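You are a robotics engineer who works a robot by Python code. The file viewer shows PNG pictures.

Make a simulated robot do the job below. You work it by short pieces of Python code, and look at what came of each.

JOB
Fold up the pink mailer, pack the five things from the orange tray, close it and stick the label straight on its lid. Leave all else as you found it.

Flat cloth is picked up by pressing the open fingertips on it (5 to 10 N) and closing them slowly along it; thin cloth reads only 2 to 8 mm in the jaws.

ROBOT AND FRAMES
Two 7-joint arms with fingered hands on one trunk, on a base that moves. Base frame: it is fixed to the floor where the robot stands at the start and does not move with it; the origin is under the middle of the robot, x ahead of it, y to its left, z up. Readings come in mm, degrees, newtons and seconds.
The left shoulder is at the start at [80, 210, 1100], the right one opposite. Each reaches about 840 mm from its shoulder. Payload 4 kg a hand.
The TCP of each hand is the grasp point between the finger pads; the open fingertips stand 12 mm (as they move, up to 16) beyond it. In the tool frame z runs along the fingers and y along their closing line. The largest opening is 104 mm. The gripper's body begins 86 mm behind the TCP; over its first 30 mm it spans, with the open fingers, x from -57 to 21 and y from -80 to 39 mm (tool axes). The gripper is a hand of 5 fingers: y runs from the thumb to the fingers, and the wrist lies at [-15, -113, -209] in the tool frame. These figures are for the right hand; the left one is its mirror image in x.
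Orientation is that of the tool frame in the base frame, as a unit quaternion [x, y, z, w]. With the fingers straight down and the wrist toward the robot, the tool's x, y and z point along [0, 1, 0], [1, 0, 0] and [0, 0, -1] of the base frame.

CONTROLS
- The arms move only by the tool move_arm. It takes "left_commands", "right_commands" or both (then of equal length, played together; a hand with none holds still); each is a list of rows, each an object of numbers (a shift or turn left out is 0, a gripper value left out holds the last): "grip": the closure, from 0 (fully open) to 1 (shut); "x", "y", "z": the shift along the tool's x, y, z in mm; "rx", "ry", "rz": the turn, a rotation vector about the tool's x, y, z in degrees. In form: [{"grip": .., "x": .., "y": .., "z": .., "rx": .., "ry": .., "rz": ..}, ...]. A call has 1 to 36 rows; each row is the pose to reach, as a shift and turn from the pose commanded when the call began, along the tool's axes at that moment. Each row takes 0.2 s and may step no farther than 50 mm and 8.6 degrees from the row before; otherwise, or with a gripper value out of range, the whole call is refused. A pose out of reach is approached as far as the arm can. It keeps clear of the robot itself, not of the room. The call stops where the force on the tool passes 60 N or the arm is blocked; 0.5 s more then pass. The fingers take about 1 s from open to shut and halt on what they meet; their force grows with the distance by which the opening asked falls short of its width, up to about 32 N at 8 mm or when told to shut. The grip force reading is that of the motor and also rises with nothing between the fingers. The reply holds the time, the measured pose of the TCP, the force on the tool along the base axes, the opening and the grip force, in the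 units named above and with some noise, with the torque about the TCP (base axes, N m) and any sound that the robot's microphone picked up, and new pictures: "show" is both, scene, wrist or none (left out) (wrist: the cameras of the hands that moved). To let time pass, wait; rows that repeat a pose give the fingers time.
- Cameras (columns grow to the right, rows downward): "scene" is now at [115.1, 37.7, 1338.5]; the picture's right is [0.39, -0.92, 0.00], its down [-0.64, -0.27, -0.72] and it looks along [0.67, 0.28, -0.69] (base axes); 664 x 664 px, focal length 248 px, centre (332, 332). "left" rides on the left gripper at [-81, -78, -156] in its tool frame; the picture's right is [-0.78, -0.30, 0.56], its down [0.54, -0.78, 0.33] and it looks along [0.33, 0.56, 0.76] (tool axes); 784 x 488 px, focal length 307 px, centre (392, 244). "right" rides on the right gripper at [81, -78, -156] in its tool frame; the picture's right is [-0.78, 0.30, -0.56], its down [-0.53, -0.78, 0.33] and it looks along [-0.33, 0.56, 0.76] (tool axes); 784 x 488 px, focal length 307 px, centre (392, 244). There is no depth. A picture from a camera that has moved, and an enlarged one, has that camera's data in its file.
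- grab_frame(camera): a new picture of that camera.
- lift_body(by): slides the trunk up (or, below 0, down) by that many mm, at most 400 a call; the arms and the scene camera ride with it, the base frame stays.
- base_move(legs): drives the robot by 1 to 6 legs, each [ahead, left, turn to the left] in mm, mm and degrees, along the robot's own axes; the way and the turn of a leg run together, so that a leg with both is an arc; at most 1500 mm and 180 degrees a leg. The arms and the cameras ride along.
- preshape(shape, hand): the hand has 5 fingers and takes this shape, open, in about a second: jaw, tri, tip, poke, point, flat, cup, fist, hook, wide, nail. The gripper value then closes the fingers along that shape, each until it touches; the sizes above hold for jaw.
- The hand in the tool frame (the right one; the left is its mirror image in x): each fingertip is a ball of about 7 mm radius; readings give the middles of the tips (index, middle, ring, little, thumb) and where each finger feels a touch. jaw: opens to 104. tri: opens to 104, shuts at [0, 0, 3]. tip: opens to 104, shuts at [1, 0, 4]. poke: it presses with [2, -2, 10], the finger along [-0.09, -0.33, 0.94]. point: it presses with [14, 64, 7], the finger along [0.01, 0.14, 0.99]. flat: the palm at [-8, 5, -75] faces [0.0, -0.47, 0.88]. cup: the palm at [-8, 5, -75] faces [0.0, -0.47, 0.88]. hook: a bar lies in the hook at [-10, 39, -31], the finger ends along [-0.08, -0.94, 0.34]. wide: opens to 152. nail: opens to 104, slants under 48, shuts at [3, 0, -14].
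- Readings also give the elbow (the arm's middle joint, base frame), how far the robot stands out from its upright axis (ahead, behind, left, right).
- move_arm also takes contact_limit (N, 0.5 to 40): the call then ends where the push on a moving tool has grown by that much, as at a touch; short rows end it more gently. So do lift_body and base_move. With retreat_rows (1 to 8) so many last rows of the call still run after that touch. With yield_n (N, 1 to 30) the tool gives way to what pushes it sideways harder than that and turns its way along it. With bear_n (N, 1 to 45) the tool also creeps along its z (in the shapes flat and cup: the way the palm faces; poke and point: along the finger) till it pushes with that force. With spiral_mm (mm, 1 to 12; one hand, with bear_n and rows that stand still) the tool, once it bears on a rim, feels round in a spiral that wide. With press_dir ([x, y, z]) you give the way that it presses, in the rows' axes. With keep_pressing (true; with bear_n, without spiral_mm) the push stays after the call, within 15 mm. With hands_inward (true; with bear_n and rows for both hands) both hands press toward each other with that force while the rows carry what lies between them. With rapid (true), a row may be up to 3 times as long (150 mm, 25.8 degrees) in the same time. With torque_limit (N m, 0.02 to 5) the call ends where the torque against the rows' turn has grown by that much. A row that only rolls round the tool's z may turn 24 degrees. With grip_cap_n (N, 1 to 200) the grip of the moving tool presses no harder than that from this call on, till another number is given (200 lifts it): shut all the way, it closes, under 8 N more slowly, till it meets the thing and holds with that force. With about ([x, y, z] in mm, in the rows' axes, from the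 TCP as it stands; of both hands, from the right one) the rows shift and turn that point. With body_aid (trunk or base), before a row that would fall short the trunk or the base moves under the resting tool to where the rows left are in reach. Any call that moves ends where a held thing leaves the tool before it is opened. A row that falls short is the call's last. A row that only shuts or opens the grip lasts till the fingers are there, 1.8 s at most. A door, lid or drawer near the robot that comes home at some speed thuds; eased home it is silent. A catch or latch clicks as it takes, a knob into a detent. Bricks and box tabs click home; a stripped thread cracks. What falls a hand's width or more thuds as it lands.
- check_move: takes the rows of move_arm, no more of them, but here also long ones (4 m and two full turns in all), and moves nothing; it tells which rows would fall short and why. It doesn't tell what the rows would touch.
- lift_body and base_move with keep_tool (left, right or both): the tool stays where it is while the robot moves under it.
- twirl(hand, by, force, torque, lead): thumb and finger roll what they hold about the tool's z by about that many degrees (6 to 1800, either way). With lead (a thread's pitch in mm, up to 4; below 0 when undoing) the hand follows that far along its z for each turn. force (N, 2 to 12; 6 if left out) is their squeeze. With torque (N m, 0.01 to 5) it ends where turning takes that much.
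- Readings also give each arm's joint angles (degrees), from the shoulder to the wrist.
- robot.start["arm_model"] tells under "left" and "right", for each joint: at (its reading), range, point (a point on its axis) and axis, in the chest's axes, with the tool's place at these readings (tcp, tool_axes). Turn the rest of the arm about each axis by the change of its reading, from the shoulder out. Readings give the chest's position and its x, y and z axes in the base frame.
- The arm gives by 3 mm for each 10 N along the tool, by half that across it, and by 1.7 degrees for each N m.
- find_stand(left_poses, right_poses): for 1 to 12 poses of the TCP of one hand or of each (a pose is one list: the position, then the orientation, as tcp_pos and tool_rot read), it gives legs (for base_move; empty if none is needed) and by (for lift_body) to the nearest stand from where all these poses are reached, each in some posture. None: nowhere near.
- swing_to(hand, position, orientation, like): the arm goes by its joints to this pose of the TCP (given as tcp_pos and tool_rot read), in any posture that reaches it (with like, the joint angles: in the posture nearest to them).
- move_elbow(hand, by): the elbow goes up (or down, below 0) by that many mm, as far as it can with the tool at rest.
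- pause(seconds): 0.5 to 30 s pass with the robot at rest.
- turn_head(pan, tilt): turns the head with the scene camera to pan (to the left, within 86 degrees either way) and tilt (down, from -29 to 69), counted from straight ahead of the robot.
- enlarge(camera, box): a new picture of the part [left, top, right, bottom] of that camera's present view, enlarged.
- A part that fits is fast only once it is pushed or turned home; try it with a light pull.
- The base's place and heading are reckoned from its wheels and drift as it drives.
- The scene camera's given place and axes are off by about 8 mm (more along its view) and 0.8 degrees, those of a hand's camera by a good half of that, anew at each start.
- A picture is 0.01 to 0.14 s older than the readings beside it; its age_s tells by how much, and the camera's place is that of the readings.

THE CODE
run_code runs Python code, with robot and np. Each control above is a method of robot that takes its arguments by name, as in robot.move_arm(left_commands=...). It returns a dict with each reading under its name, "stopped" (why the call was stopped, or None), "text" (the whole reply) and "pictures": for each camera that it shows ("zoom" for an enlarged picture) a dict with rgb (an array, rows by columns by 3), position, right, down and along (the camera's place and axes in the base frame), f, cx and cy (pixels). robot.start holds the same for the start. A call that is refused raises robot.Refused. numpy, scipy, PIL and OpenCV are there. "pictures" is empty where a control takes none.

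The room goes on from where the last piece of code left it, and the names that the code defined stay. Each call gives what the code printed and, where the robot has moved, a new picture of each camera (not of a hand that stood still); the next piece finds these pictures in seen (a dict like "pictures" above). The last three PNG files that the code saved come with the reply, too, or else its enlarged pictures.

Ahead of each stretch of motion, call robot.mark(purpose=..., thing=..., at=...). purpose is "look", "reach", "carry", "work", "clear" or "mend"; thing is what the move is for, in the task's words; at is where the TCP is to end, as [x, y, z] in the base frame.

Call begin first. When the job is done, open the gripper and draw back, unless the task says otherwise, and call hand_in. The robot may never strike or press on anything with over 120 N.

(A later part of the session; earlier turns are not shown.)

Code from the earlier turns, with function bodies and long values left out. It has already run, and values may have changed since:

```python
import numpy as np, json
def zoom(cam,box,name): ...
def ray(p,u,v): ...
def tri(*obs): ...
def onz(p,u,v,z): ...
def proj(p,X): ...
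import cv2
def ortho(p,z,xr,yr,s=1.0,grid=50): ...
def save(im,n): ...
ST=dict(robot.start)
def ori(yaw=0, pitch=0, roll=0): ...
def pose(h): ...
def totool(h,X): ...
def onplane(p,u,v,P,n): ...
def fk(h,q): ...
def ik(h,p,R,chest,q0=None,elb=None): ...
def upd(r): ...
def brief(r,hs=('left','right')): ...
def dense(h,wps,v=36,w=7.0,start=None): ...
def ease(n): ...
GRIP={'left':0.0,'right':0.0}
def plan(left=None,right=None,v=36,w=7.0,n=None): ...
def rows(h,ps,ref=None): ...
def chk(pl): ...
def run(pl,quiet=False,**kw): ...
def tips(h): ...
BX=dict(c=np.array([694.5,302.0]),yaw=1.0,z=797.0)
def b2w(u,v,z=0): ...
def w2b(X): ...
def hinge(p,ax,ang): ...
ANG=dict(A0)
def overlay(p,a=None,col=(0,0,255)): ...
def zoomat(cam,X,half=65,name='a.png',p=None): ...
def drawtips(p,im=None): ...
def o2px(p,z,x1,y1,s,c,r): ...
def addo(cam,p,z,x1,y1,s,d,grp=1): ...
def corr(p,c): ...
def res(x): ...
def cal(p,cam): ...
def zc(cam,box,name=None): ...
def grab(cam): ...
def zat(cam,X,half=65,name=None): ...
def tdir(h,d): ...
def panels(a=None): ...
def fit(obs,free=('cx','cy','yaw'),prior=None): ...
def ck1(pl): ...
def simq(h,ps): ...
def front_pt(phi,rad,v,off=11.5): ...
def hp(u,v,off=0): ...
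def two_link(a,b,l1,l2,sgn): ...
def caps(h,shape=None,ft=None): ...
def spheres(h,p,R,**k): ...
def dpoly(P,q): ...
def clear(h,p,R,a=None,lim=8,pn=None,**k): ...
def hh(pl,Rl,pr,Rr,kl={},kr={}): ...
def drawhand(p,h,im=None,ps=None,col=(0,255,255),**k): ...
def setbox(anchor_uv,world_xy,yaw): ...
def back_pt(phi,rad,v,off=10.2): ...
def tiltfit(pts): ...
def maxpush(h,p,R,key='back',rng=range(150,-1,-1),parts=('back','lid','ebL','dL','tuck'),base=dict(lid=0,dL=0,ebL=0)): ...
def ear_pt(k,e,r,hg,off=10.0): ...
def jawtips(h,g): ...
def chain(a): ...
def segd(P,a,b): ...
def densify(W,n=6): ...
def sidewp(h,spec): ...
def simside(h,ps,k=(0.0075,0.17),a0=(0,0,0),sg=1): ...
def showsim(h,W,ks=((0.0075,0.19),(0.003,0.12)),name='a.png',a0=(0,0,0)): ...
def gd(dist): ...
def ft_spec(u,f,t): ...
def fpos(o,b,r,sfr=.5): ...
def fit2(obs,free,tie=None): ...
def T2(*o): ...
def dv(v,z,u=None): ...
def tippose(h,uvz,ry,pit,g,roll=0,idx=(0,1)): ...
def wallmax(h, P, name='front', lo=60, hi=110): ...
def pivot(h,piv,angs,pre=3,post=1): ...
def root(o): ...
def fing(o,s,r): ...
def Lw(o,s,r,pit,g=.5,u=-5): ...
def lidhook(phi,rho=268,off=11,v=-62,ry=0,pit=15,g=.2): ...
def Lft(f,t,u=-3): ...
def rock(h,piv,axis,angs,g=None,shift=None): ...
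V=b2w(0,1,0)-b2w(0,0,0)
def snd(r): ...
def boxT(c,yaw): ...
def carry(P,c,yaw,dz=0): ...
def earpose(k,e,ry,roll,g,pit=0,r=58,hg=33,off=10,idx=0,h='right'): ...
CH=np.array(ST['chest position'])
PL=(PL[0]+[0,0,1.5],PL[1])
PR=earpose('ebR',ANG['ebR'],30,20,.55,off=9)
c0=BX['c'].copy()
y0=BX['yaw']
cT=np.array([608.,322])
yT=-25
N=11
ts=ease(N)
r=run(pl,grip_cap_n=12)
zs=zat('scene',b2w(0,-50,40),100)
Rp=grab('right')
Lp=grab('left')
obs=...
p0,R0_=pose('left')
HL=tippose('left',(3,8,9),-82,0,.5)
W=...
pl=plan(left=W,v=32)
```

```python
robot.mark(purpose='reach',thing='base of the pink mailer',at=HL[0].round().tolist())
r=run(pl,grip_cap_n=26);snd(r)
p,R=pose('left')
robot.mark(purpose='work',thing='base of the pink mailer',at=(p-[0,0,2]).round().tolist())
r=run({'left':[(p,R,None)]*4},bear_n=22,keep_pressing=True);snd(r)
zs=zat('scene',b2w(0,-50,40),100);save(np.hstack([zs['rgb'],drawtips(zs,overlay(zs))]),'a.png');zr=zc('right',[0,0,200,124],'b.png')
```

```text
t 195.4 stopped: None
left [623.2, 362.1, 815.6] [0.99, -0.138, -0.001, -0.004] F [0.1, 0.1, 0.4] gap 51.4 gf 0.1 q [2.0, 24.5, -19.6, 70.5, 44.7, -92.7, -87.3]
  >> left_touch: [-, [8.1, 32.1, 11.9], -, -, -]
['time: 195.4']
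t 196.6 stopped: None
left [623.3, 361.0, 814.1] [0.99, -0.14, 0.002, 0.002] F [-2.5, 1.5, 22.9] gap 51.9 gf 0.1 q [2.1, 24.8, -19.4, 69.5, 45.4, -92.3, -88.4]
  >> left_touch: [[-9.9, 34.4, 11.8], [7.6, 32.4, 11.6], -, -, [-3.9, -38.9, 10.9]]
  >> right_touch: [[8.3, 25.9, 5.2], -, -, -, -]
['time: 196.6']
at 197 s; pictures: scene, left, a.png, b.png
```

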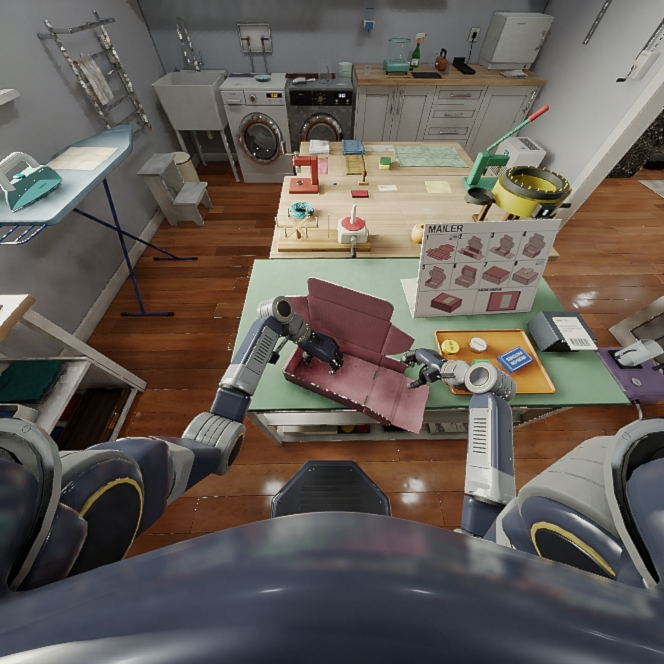

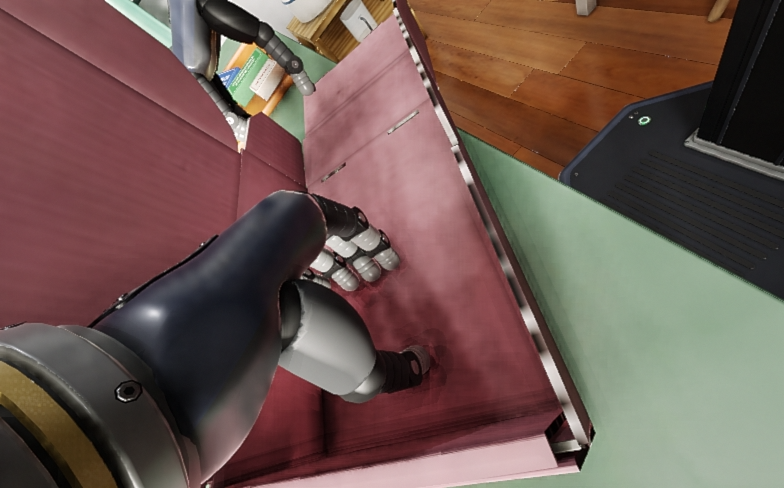

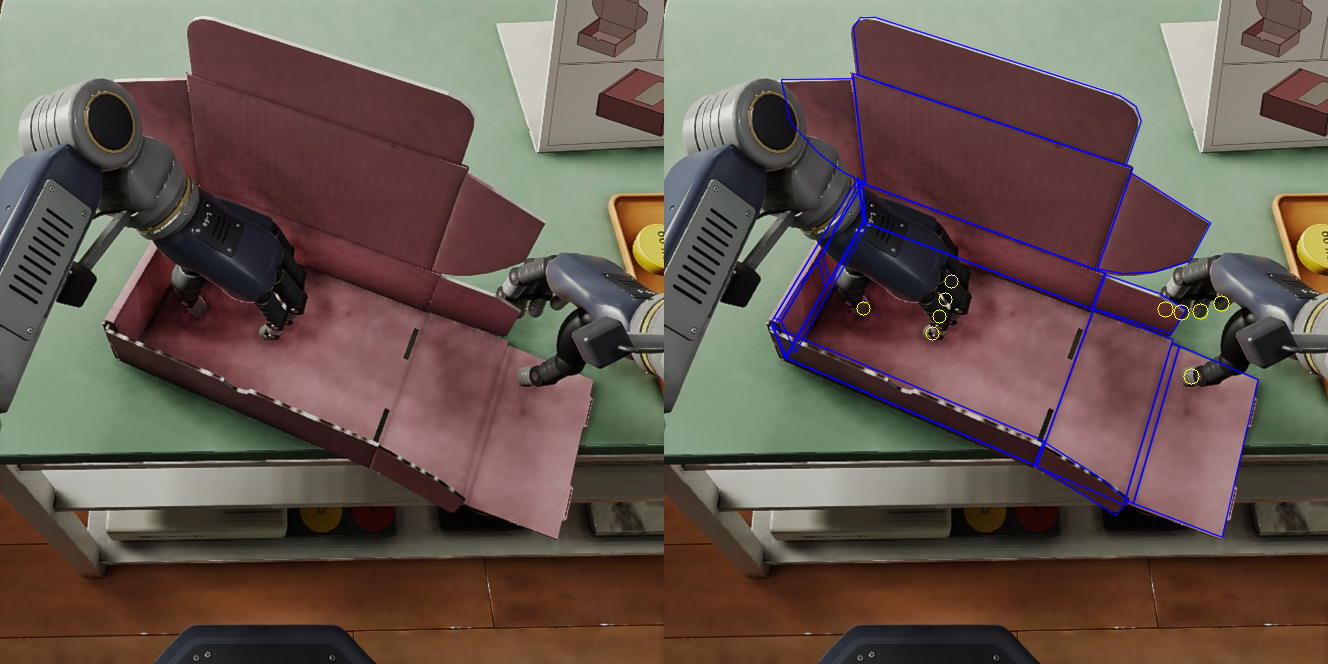

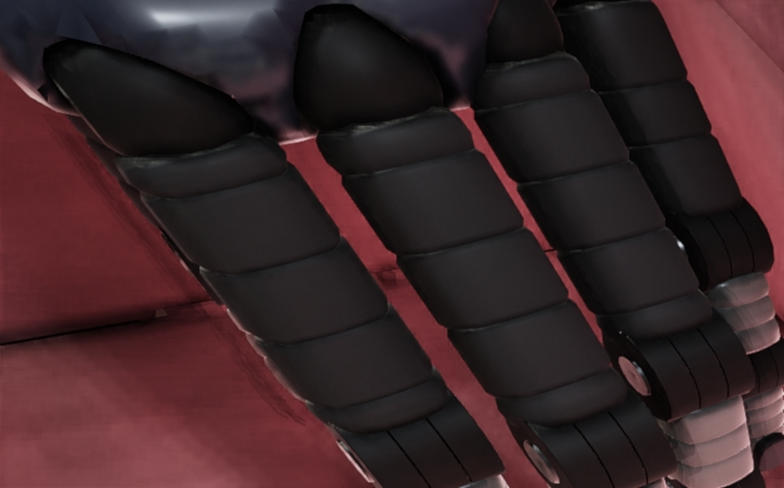

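```python
ANG.update(back=90.5,lid=0)
def earact(k,P,h='right',lo=-20):
    for a in np.arange(lo,181,1.):
        if not [x for x in clear(h,P[0],P[1],{k:a},lim=-0.5,ft=jawtips(h,P[2])) if x[0]==k]: return a
def ebpose(e):
    ry=np.interp(e,[-8,60,160],[30,24,14]);ro=np.interp(e,[-8,60,160],[20,10,-4]);pit=np.interp(e,[-8,60,160],[0,4,24]);hg=np.interp(e,[-8,60,160],[33,35,42])
    return earpose('ebR',e,ry,ro,.55,pit=pit,hg=hg,r=np.interp(e,[0,160],[58,56]))
for e in(0,25,50,80,110,135,150,158):
    P=ebpose(e);ea=earact('ebR',P,lo=e-2)
    print(e,ea,w2b(P[0]).round(),clear('right',P[0],P[1],{'ebR':ea or 180},lim=9,ft=jawtips('right',.55)),hh(*pose('left'),P[0],P[1],kr=dict(ft=jawtips('right',.55))))
def efpose(e):
    ry=np.interp(e,[-10,80,160],[10,20,20]);pit=np.interp(e,[-10,80,160],[12,6,0])
    return earpose('efR',e,ry,0,.2,pit=pit,hg=38)
for e in(-10,20,50,80,110,135,150,160):
    P=efpose(e);ea=earact('efR',P,lo=e-2)
    print(e,ea,w2b(P[0]).round(),clear('right',P[0],P[1],{'efR':ea or 180,'ebR':90},lim=9,ft=jawtips('right',.2)),hh(*pose('left'),P[0],P[1],kr=dict(ft=jawtips('right',.2))))
```

```text
0 -1.0 [  65. -196.   34.] [('ebR', 't0', 0), ('ebR', 't1', 8)] ('f2', 't0', 166)
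25 24.0 [  39. -194.   34.] [('ebR', 't0', 0)] ('f2', 't0', 158)
50 49.0 [  16. -180.   34.] [('ebR', 't0', 0), ('ebR', 'f0', 5)] ('f2', 'f0', 142)
80 80.0 [  -2. -154.   34.] [('ebR', 'f0', 0), ('ebR', 't0', 1)] ('f1', 'f0', 115)
110 114.0 [  -5. -123.   33.] [('ebR', 'f0', 0), ('ebR', 't0', 1)] ('f1', 'f0', 84)
135 140.0 [  4. -99.  33.] [('ebR', 'f0', 0), ('ebR', 't0', 1)] ('f2', 'f0', 63)
150 155.0 [ 14. -88.  33.] [('base', 't4', 7), ('ebR', 'f0', 0), ('ebR', 't0', 1), ('ebR', 'f2', 4)] ('f2', 'f0', 54)
158 163.0 [ 21. -83.  33.] [('base', 't4', 7), ('back', 'f2', 6), ('back', 't2', 7), ('lid', 'f2', 8), ('ebR', 'f2', 0), ('ebR', 'f0', 0), ('ebR', 't2', 1)] ('f2', 'f0', 51)
-10 -6.0 [-146. -187.   30.] [('efR', 't1', 0), ('efR', 'f1', 2), ('efR', 'f2', 5)] ('f0', 't0', 177)
20 19.0 [-115. -192.   32.] [('efR', 'f0', 0), ('efR', 't0', 0), ('efR', 't1', 2)] ('f0', 't0', 167)
50 50.0 [ -86. -182.   35.] [('efR', 'f0', 0), ('efR', 't0', 1)] ('f0', 't0', 147)
80 80.0 [ -68. -160.   38.] [('efR', 'f0', 0), ('efR', 't0', 1)] ('f0', 'f0', 119)
110 110.0 [ -65. -129.   40.] [('efR', 'f0', 0), ('efR', 't0', 1)] ('f0', 'f0', 88)
135 134.0 [ -75. -106.   41.] [('efR', 'f0', 0), ('efR', 't0', 0), ('ebR', 'f2', 8)] ('f0', 'f0', 67)
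150 149.0 [-86. -94.  41.] [('efR', 't0', 0), ('efR', 'f0', 1)] ('f0', 'f0', 60)
160 159.0 [-94. -88.  42.] [('efR', 't0', 0), ('efR', 'f0', 1)] ('f0', 'f0', 59)
at 197 s; pictures: none, as the robot has not moved
```

```python
W=[ebpose(e) for e in(25,50,80,110,135,150,157)]
W=[(a[0],a[1],None) for a in W]
s1=[(a[0],a[1],None) for a in plan(right=W,v=20,w=5)['right']]
back_=[ebpose(e) for e in(150,130,105)]+[tippose('right',(18,-142,40),20,9,.55),tippose('right',(8,-196,42),16,10,.5)]
L_,f_=dense('right',[(a[0],a[1],None) for a in back_],26,7,start=s1[-1][:2]);n=int(np.ceil(L_))+1
s2=[(f_(t)[0],f_(t)[1],None) for t in ease(n)]
pl={'right':s1+s2};print(len(s1),len(s2),ck1(pl))
robot.mark(purpose='work',thing='right back ear of the pink mailer',at=s1[-1][0].round().tolist())
r=run({'right':s1});snd(r)
zl=zc('left',[220,60,420,200],'c.png')
robot.mark(purpose='clear',thing='right back ear of the pink mailer',at=s2[-1][0].round().tolist())
r=run({'right':s2});snd(r)
zs=zat('scene',b2w(0,-110,40),70);save(np.hstack([zs['rgb'],drawtips(zs,overlay(zs,{'ebR':90}))]),'a.png');Rp=grab('right');save(drawtips(Rp,overlay(Rp,{'ebR':90})),'b.png')
```

```text
11 7 every row is in reach
t 200.0 stopped: None
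right [597.0, 240.0, 836.7] [0.743, 0.636, 0.109, 0.177] F [-0.5, -0.9, 0.5] gap 47.0 gf 0.1 q [0.6, -20.8, -32.2, 102.0, -65.5, -46.8, 64.1]
  >> left_touch: [[-9.4, 36.2, 12.3], [5.9, 31.9, 12.2], -, -, [-4.2, -37.8, 11.7]]
  >> right_touch: [-, [-10.8, 51.1, -4.6], -, -, -]
['time: 200.0']
t 201.9 stopped: None
right [511.0, 146.3, 843.5] [0.751, 0.655, 0.056, 0.065] F [0.0, -1.0, 0.2] gap 47.6 gf 0.0 q [-6.7, -40.2, -4.7, 122.3, -24.8, -39.1, 30.2]
  >> left_touch: [[-10.2, 36.1, 12.2], [7.0, 32.1, 11.5], -, -, [-3.2, -37.6, 10.5]]
['time: 201.9']
at 202 s; pictures: scene, right, c.png, a.png, b.png
```

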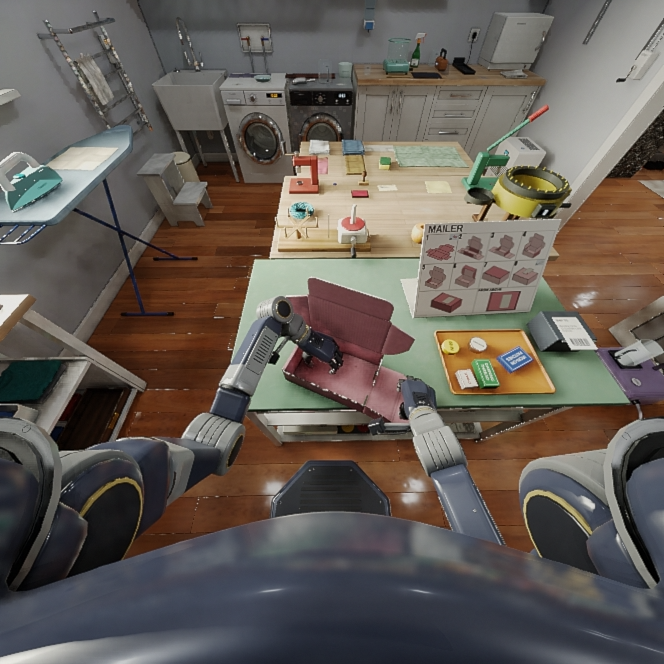

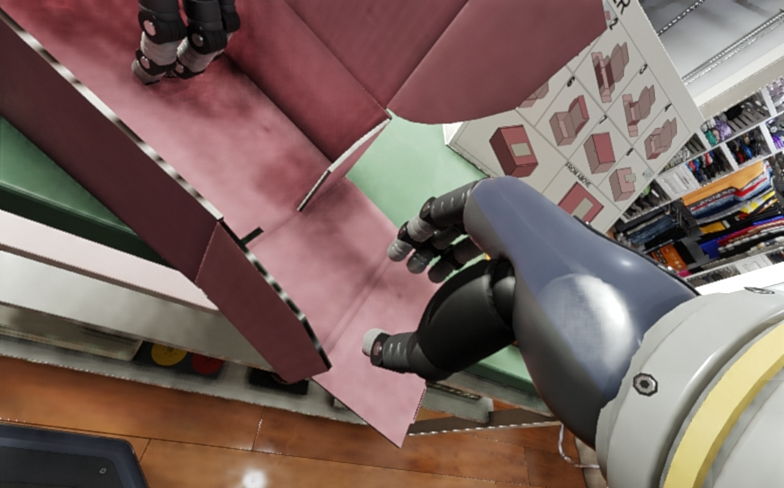

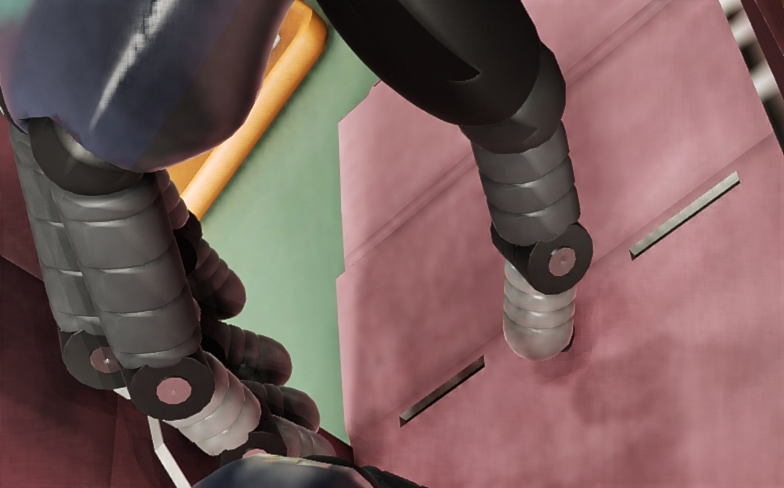

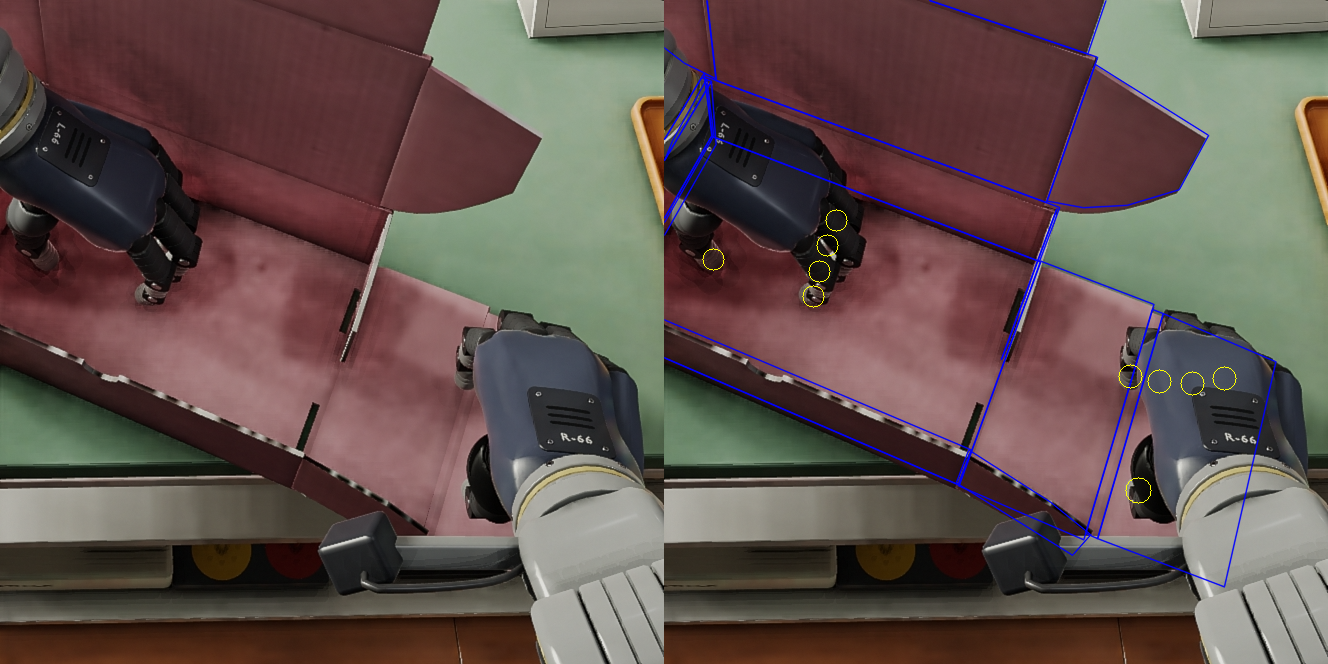

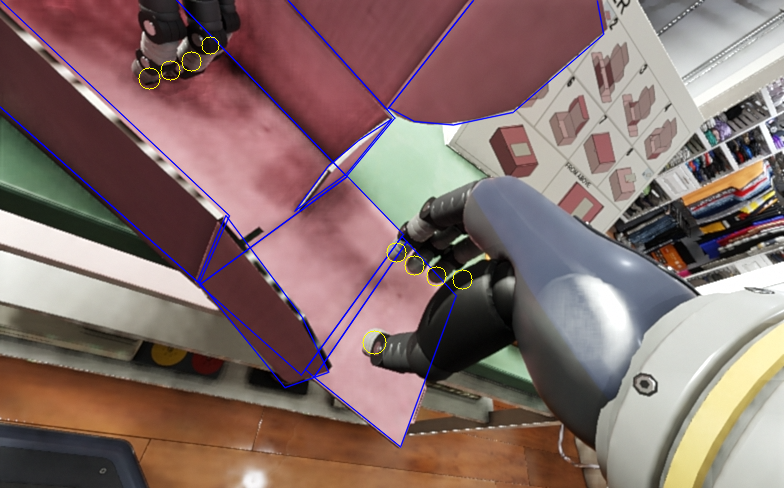

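```python
ANG['ebR']=88.5
GRIP['right']=.55
A0=earpose('efR',-9,10,0,.2,pit=12,hg=38,off=19)
W=[tippose('right',(-55,-222,46),12,12,.3),tippose('right',(-106,-214,42),10,12,.2),A0]
ap=plan(right=W,v=30)['right']
sw=[efpose(e) for e in(0,25,50,80,110,135,150,163)]
L_,f_=dense('right',sw,20,5,start=A0[:2]);n=int(np.ceil(L_))+2
s1=[(f_(t)[0],f_(t)[1],None) for t in ease(n)]
print(len(ap),len(s1),ck1({'right':ap+s1}))
for a in ap: print(w2b(a[0]).round(),clear('right',a[0],a[1],lim=12,ft=jawtips('right',a[2])))
print(simq('right',ap+s1)[::3])
```

```text
7 12 every row is in reach
[ -36. -208.   41.] []
[ -63. -218.   41.] []
[ -90. -227.   41.] []
[-120. -231.   40.] []
[-150. -225.   37.] []
[-157. -203.   32.] [('efR', 't0', 11), ('efR', 'f0', 11)]
[-154. -186.   29.] [('efR', 't1', 4), ('efR', 'f2', 6), ('efR', 'f1', 6)]
[[ -4. -44.  -7. 123. -29. -36.  33.]
 [ 18. -66. -13. 123. -57.  -9.  47.]
 [ 43. -66. -16. 120. -58.  11.  27.]
 [ 27. -66. -20. 120. -51.  -9.  31.]
 [ 10. -47. -22. 122. -33. -36.  24.]
 [ 16. -37. -37. 119. -37. -52.  26.]
 [ 19. -36. -48. 116. -44. -58.  31.]]
at 202 s; pictures: scene
```

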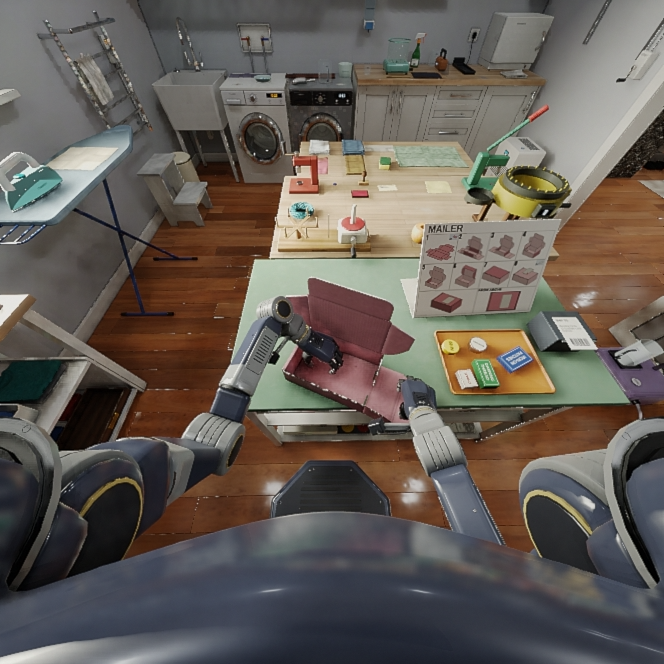

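```python
def efpose(e):
    ry=np.interp(e,[-10,80,160],[22,22,20]);pit=np.interp(e,[-10,80,160],[3,3,0])
    return earpose('efR',e,ry,0,.2,pit=pit,hg=38)
A0=earpose('efR',-9,22,0,.2,pit=3,hg=38,off=25,r=60)
W=[tippose('right',(-52,-222,46),18,7,.3),tippose('right',(-106,-215,42),22,3,.2),A0]
ap=plan(right=W,v=30)['right']
for a in ap: print(w2b(a[0]).round(),clear('right',a[0],a[1],lim=12,ft=jawtips('right',a[2])))
sw=[efpose(e) for e in(2,25,50,80,110,135,150,163)]
print([earact('efR',a,lo=-10) for a in sw])
L_,f_=dense('right',sw,20,5,start=A0[:2]);n=int(np.ceil(L_))+2
s1=[(f_(t)[0],f_(t)[1],None) for t in ease(n)]
t_=ck1({'right':ap+s1});print(t_)
if 'every row is in reach' in t_:
    robot.mark(purpose='reach',thing='right front ear of the pink mailer',at=A0[0].round().tolist())
    r=run({'right':ap});snd(r)
    print([w2b(t).round() for t in tips('right')])
    zs=zat('scene',b2w(-60,-150,40),60);save(np.hstack([zs['rgb'],drawtips(zs,overlay(zs))]),'a.png')
```

```text
[ -35. -208.   42.] []
[ -62. -220.   44.] []
[ -88. -231.   45.] []
[-118. -238.   45.] []
[-149. -235.   44.] []
[-157. -214.   40.] [('efR', 'f0', 12)]
[-156. -196.   37.] [('efR', 'f2', 2), ('efR', 't2', 3), ('efR', 'f1', 6)]
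[np.float64(7.0), np.float64(-10.0), np.float64(-10.0), np.float64(-10.0), np.float64(-10.0), np.float64(-10.0), np.float64(-10.0), np.float64(-10.0)]
every row is in reach
t 203.9 stopped: None
right [387.8, 206.3, 839.4] [0.716, 0.697, 0.019, 0.02] F [-0.1, 0.2, 0.2] gap 82.6 gf 0.1 q [-15.1, -59.5, -20.3, 126.0, -53.4, -39.8, 55.5]
  >> left_touch: [[-9.8, 34.9, 12.3], [7.0, 32.7, 11.7], -, -, [-2.8, -38.4, 10.4]]
['time: 203.9']
[array([-115., -173.,   34.]), array([-110., -189.,   35.]), array([-103., -204.,   39.]), array([ -98., -218.,   54.]), array([-204., -216.,   30.])]
at 204 s; pictures: scene, right, a.png
```

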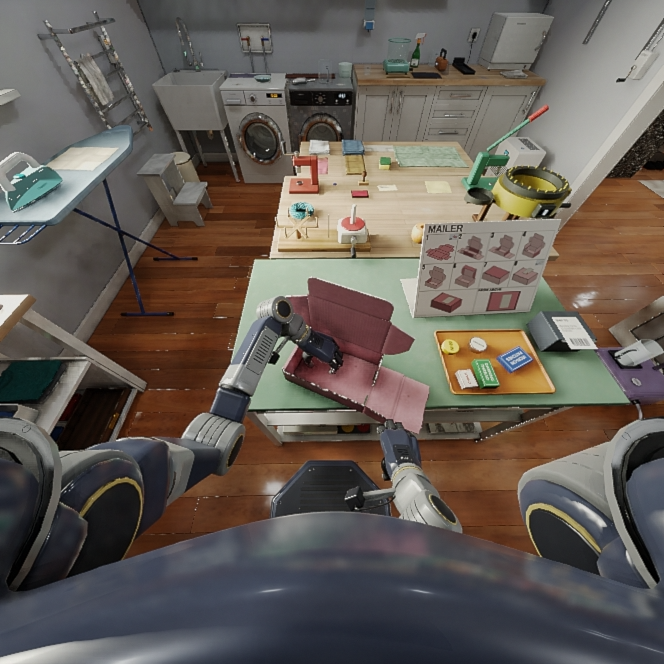

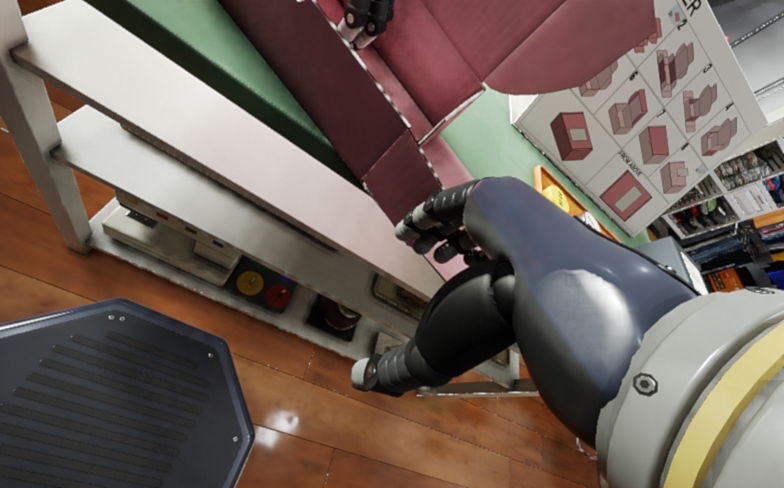

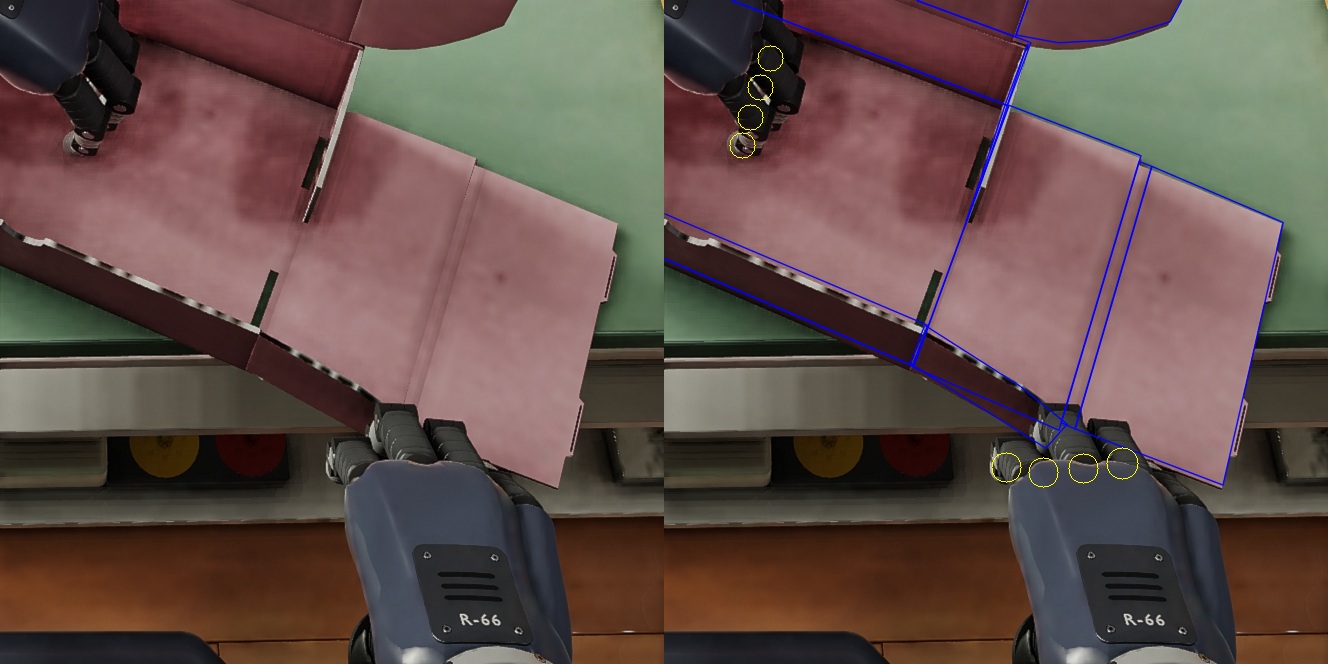

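```python
s1=[(a[0],a[1],None) for a in plan(right=[(a[0],a[1],None) for a in sw],v=20,w=5)['right']]
back_=[efpose(e) for e in(152,130,105,85)]+[tippose('right',(-24,-160,46),26,6,.2)]
L_,f_=dense('right',[(a[0],a[1],None) for a in back_],26,7,start=s1[-1][:2]);n=int(np.ceil(L_))+1
s2=[(f_(t)[0],f_(t)[1],None) for t in ease(n)]
print(len(s1),len(s2),ck1({'right':s1+s2}))
for a in s2: print(w2b(a[0]).round(),[c for c in clear('right',a[0],a[1],{'efR':90},lim=8,ft=jawtips('right',.2)) if c[0]!='efR'])
robot.mark(purpose='work',thing='right front ear of the pink mailer',at=s1[-1][0].round().tolist())
r=run({'right':s1});snd(r)
zl=zc('left',[320,30,520,170],'c.png')
robot.mark(purpose='clear',thing='right front ear of the pink mailer',at=s2[-1][0].round().tolist())
r=run({'right':s2});snd(r)
ANG['efR']=90
zs=zat('scene',b2w(0,-110,40),70);save(np.hstack([zs['rgb'],drawtips(zs,overlay(zs))]),'a.png');zl=zc('left',[220,20,520,207]);save(np.vstack([zl['rgb'],overlay(zl)]),'b.png')
```

```text
12 6 every row is in reach
[-88. -93.  42.] []
[ -73. -108.   42.] [('ebR', 'f2', 6), ('ebR', 't2', 7)]
[ -66. -128.   41.] [('ebR', 'f2', 7)]
[ -64. -148.   40.] []
[ -67. -169.   42.] []
[ -69. -179.   45.] []
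t 206.8 stopped: None
right [490.9, 281.0, 843.6] [0.73, 0.684, -0.002, 0.002] F [-0.2, 0.3, 0.4] gap 83.2 gf 0.1 q [-22.6, -20.4, -25.1, 116.5, -36.9, -73.7, 51.0]
  >> left_touch: [[-10.5, 35.4, 12.4], [7.8, 32.9, 12.5], -, -, [-4.5, -37.7, 11.9]]
  >> right_touch: [[12.5, 43.3, -18.5], -, -, -, -]
['time: 206.8']
t 208.6 stopped: None
right [474.5, 187.8, 850.2] [0.693, 0.719, 0.04, 0.035] F [-0.1, 0.0, 0.7] gap 81.5 gf 0.1 q [-24.5, -43.8, -3.4, 126.2, -26.5, -44.9, 36.8]
  >> left_touch: [[-9.8, 34.9, 12.4], [7.7, 32.8, 11.2], -, -, [-3.5, -37.7, 11.3]]
['time: 208.6']
at 209 s; pictures: scene, right, c.png, a.png, b.png
```

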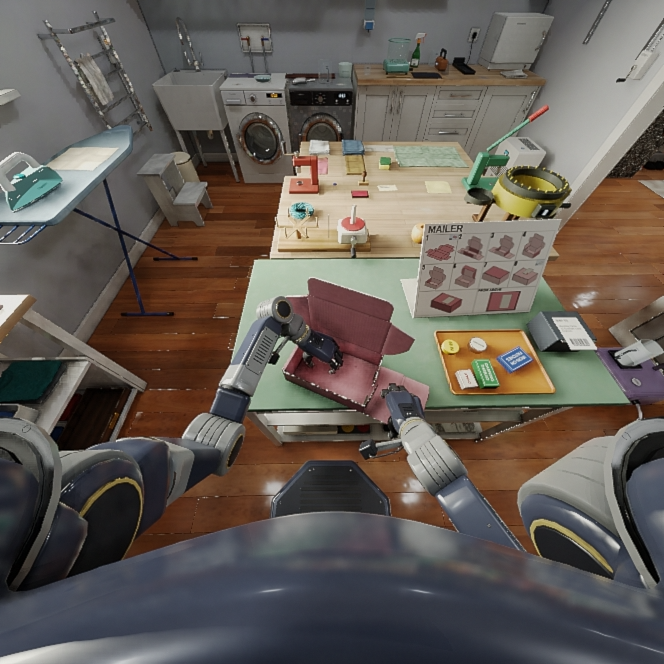

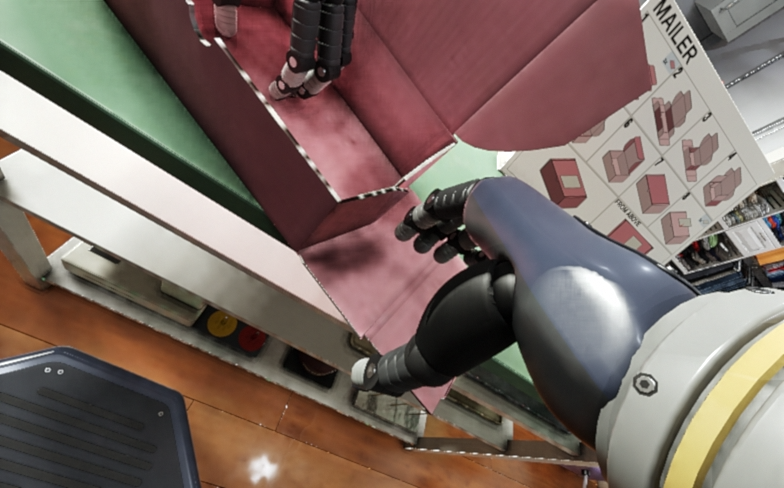

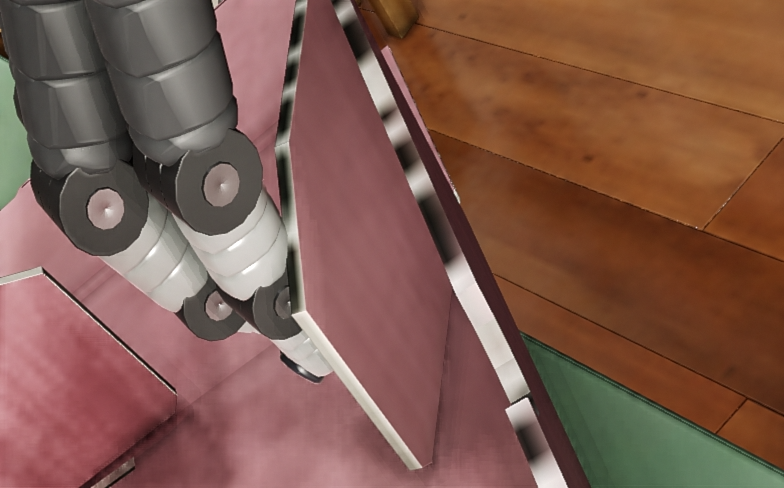

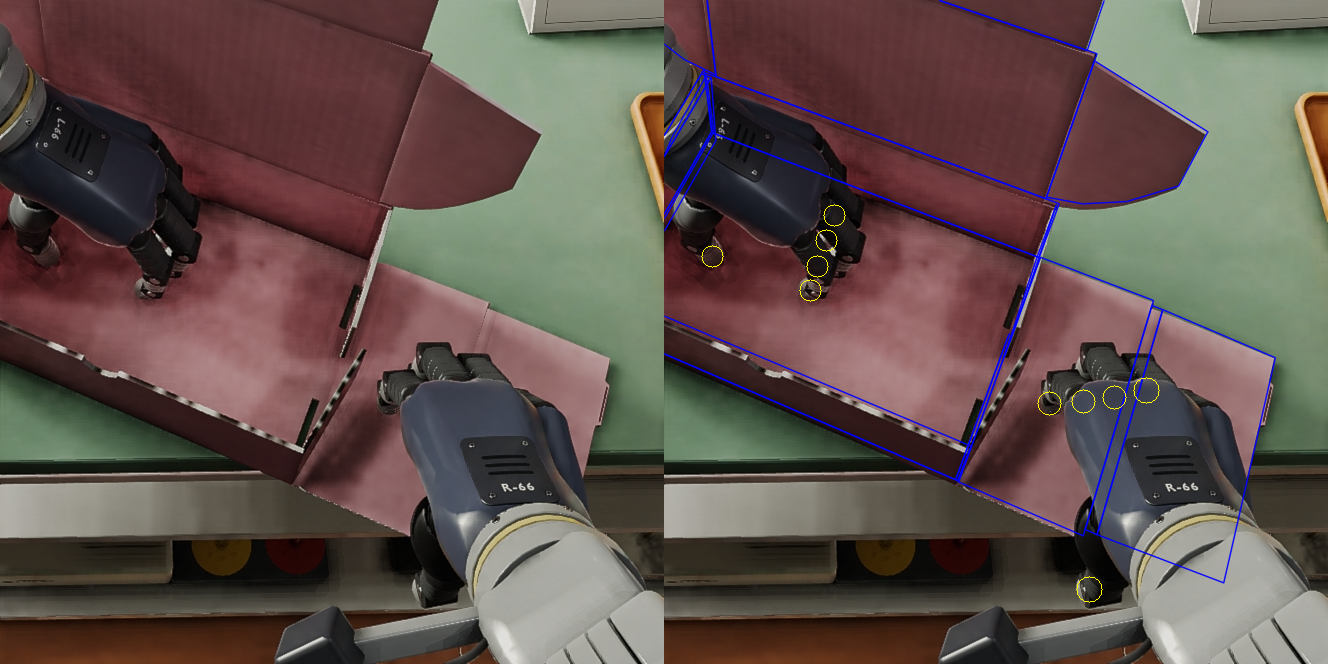

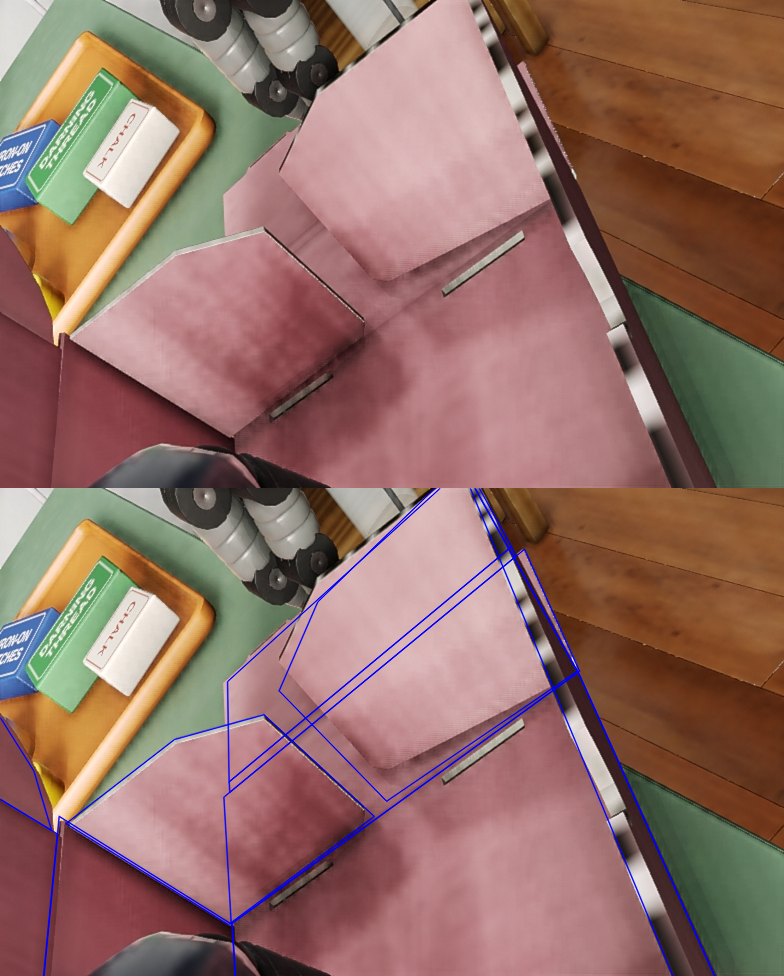

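```python
obs=[(zl,'efR',1,383,283),(zl,'efR',2,281,173),(zl,'ebR',1,365,322),(zl,'ebR',2,264,229),(zl,'base',1,234,436),(zs,'efR',2,363,351),(zs,'front',3,304,450),(zs,'back',3,390,207),(zs,'iR',2,609,358),(zs,'base',0,297,482),(zs,'dR',4,541,135),(zs,'lid',3,432,53)]
fit(obs,free=('cx','cy','yaw','front','back','efR','ebR','lid'))
G0=.15
def sp(u,o,s,r,pit,ry,g=G0): f=fing(o,s,r);return ((u,f[0],f[1]),pit,g,ry)
SP2=[((-62,296,-24),60,G0,72),((-54,258,-25),62,G0,72),((-53,256,8),62,G0,72),sp(-52,20,5,62,61,73),sp(-50,38,8,62,58,75),sp(-44,56,8,61,53,79),sp(-32,73,8,60,48,84),sp(-18,89,9,59,44,88),sp(-8,90,30,57,42,90),sp(-5,90,52,54,38,90),sp(-4,90,74,50,33,90),sp(-3,90,88,49,28,90)]
WR=sidewp('right',SP2)
showsim('right',WR,ks=((0.0085,0.19),))
for w in densify(WR,2): print(w2b(w[0]).round(),[c for c in clear('right',w[0],w[1],lim=14,ft=jawtips('right',w[2])) if c[0] not in('oR','sR','iR')],hh(*pose('left'),w[0],w[1],kr=dict(ft=jawtips('right',w[2]))))
```

```text
{'cx': 610.9, 'cy': 324.1, 'yaw': -23.5, 'front': 86.7, 'back': 90.3, 'efR': 80.1, 'ebR': 87.2, 'lid': 0.3} res [0.7 1.2 3.8 2.  0.1 2.9 0.4 2.6 0.4 2.  1.4 1.2]
[[0, 0, 0], [0, 0, 0], [11, 1, 1], [23, 2, 2], [2, 0, 0], [20, 2, 2], [35, 3, 3], [52, 5, 4], [59, 5, 5], [65, 6, 5], [56, 52, -5], [57, 129, -84]]
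[ -71. -324.  -66.] [] ('f0', 't0', 285)
[ -67. -304.  -67.] [] ('f0', 't0', 266)
[ -63. -284.  -68.] [] ('f0', 't0', 247)
[ -62. -284.  -52.] [] ('f0', 't0', 243)
[ -62. -282.  -35.] [] ('f0', 't0', 240)
[ -61. -279.  -18.] [] ('f0', 't0', 236)
[ -60. -275.   -0.] [] ('f0', 't0', 232)
[ -59. -266.   21.] [] ('f0', 't0', 223)
[ -58. -256.   42.] [] ('f0', 't0', 215)
[ -54. -242.   57.] [] ('f1', 't1', 201)
[ -50. -228.   72.] [] ('f1', 't1', 189)
[ -43. -212.   82.] [] ('f1', 't1', 173)
[ -36. -196.   92.] [] ('palm', 't1', 156)
[ -28. -178.   96.] [] ('palm', 't1', 137)
[ -19. -161.   99.] [] ('palm', 't1', 119)
[ -14. -150.   97.] [] ('palm', 't1', 107)
[  -8. -139.   95.] [] ('palm', 't1', 95)
[  -6. -132.   89.] [] ('palm', 't1', 86)
[  -5. -125.   84.] [] ('palm', 't1', 77)
[  -4. -122.   77.] [] ('f1', 't1', 70)
[  -4. -119.   70.] [] ('f1', 't1', 63)
[  -4. -118.   66.] [] ('f1', 't1', 59)
[  -3. -118.   62.] [] ('f1', 't1', 55)
at 209 s; pictures: a.png
```

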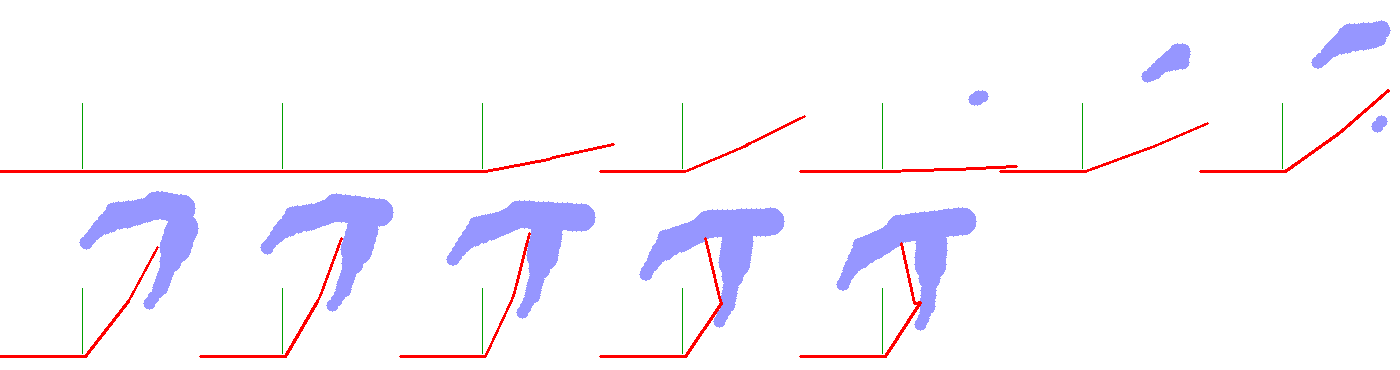

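```python
def showsim2(h,W,k=(0.0085,0.19),name='a.png',n=14,a0=(0,0,0)):
    sg=1 if h=='left' else -1;DN=densify(W,n);S_=.9;cw,ch_=330,290;nr=(len(W)+3)//4;im=np.full((ch_*nr,cw*4,3),255,np.uint8)
    full=simside(h,DN,k,a0,sg=sg);out=full[::n];print([o[0].round().astype(int).tolist() for o in out])
    for j,(a,Q2,r_) in enumerate(out):
        f=lambda q:(int(j%4*cw+(q[0]-20)*S_),int((j//4)*ch_+(215-q[1])*S_))
        for q,rr in zip(Q2,r_):
            if q[0]<370 and -100<q[1]<205: cv2.circle(im,f(q),int(rr*S_),(150,150,255),-1)
        C=np.r_[[[20,-1.5]],chain(a)]
        for x,y in zip(C,C[1:]): cv2.line(im,f(x),f(y),(255,0,0),2)
        cv2.line(im,f((117,2)),f((117,71)),(0,160,0),1)
    save(im,name);return full
full=showsim2('right',WR);print([o[0].round().astype(int).tolist() for o in full[42:58]])
```

```text
[[0, 0, 0], [0, 0, 0], [11, 1, 1], [23, 2, 2], [40, 3, 3], [57, 4, 4], [73, 6, 5], [88, 7, 6], [95, 11, 10], [103, 15, 13], [113, 17, 13], [121, 15, 10]]
[[23, 2, 2], [24, 2, 2], [25, 2, 2], [26, 2, 2], [28, 2, 2], [29, 3, 2], [30, 3, 2], [31, 3, 3], [32, 3, 3], [33, 3, 3], [35, 3, 2], [36, 3, 2], [38, 3, 3], [39, 3, 3], [40, 3, 3], [41, 3, 3]]
at 209 s; pictures: a.png
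```

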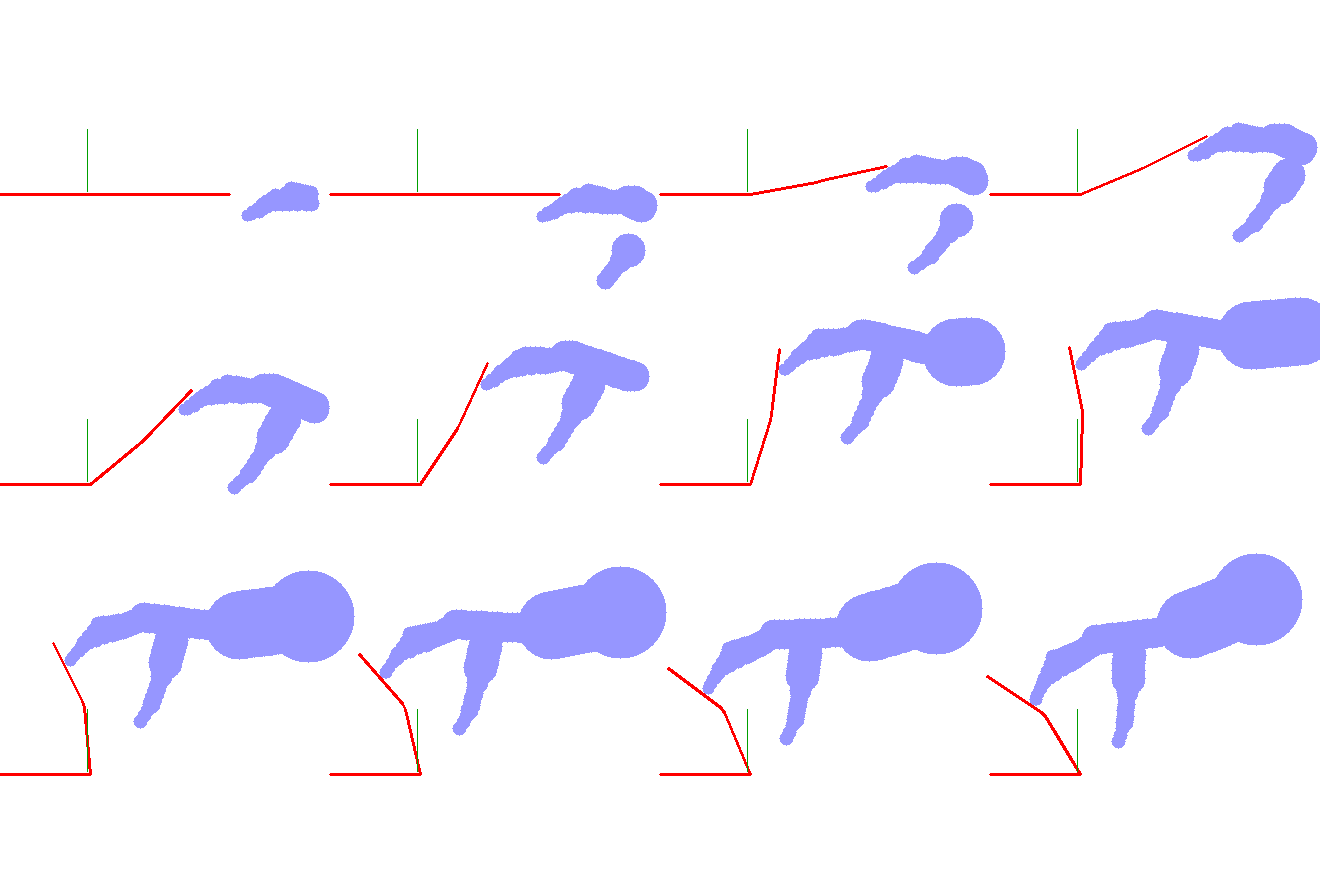

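```python
SP2=[((-62,297,-25),60,G0,72),((-55,256,-26),62,G0,72),((-54,252,7),62,G0,72),sp(-53,20,5,58,62,73),sp(-50,38,8,58,59,75),sp(-44,56,8,58,53,79),sp(-32,73,8,58,48,84)]
WR=sidewp('right',SP2)
GRIP['right']=.2
W=sidewp('right',[((-48,235,52),24,G0,46),((-63,300,26),47,G0,65)])+[WR[0]]
ap=plan(right=W,v=36,w=7.5)['right']
L_,f_=dense('right',WR[1:],20,5,start=WR[0][:2]);n=int(np.ceil(L_))+2
s1=[(f_(t)[0],f_(t)[1],None) for t in ease(n)]
print(len(ap),len(s1),ck1({'right':ap+s1}))
for a in ap: print(a[0].round(),clear('right',a[0],a[1],lim=16,ft=jawtips('right',G0)))
for a in s1[:8]: print(a[0].round(),[c for c in clear('right',a[0],a[1],lim=25,ft=jawtips('right',G0)) if c[0]=='table'])
```

```text
12 14 every row is in reach
[469. 180. 850.] []
[459. 163. 849.] []
[446. 142. 846.] []
[435. 122. 842.] []
[427. 105. 837.] []
[419.  86. 831.] []
[412.  68. 821.] []
[407.  54. 810.] []
[405.  49. 795.] []
[408.  49. 772.] []
[413.  52. 748.] []
[416.  54. 736.] []
[422.  63. 736.] []
[432.  78. 735.] []
[440.  90. 734.] [('table', 't3', 22)]
[441.  92. 747.] [('table', 't3', 18), ('table', 't2', 19)]
[443.  94. 770.] [('table', 't2', 22)]
[445.  97. 790.] []
[448. 102. 808.] []
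[453. 109. 826.] []
at 209 s; pictures: scene
```

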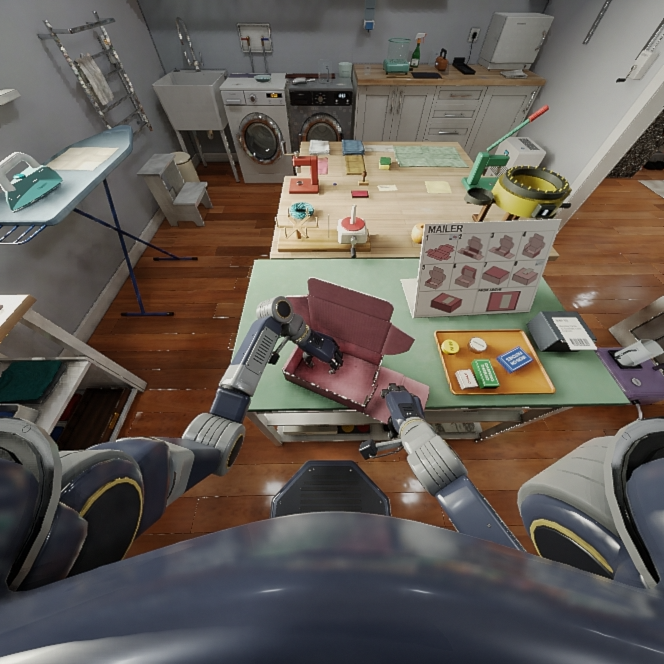

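```python
robot.mark(purpose='reach',thing='right side flap of the pink mailer',at=WR[0][0].round().tolist())
r=run({'right':ap});snd(r)
print([w2b(t).round() for t in tips('right')],r['right_elbow'])
zs=zat('scene',b2w(-30,-230,0),70);save(np.hstack([zs['rgb'],drawtips(zs,overlay(zs))]),'a.png');Rp=grab('right');save(drawtips(Rp,overlay(Rp)),'b.png')
```

```text
t 211.7 stopped: None
right [416.2, 52.9, 736.2] [0.307, 0.81, 0.467, 0.178] F [-0.2, 0.6, 0.1] gap 86.6 gf 0.1 q [-69.1, -30.2, 58.1, 20.1, -27.7, 107.4, 23.6]
  >> left_touch: [[-10.4, 36.2, 11.5], [7.3, 31.2, 12.8], -, -, [-4.2, -37.0, 12.2]]
['time: 211.7']
[array([ -68., -297.,  -25.]), array([ -51., -302.,  -25.]), array([ -37., -311.,  -23.]), array([ -27., -328.,  -18.]), array([ -78., -349., -113.])] [202.0, -20.3, 1011.3]
at 212 s; pictures: scene, right, a.png, b.png
```

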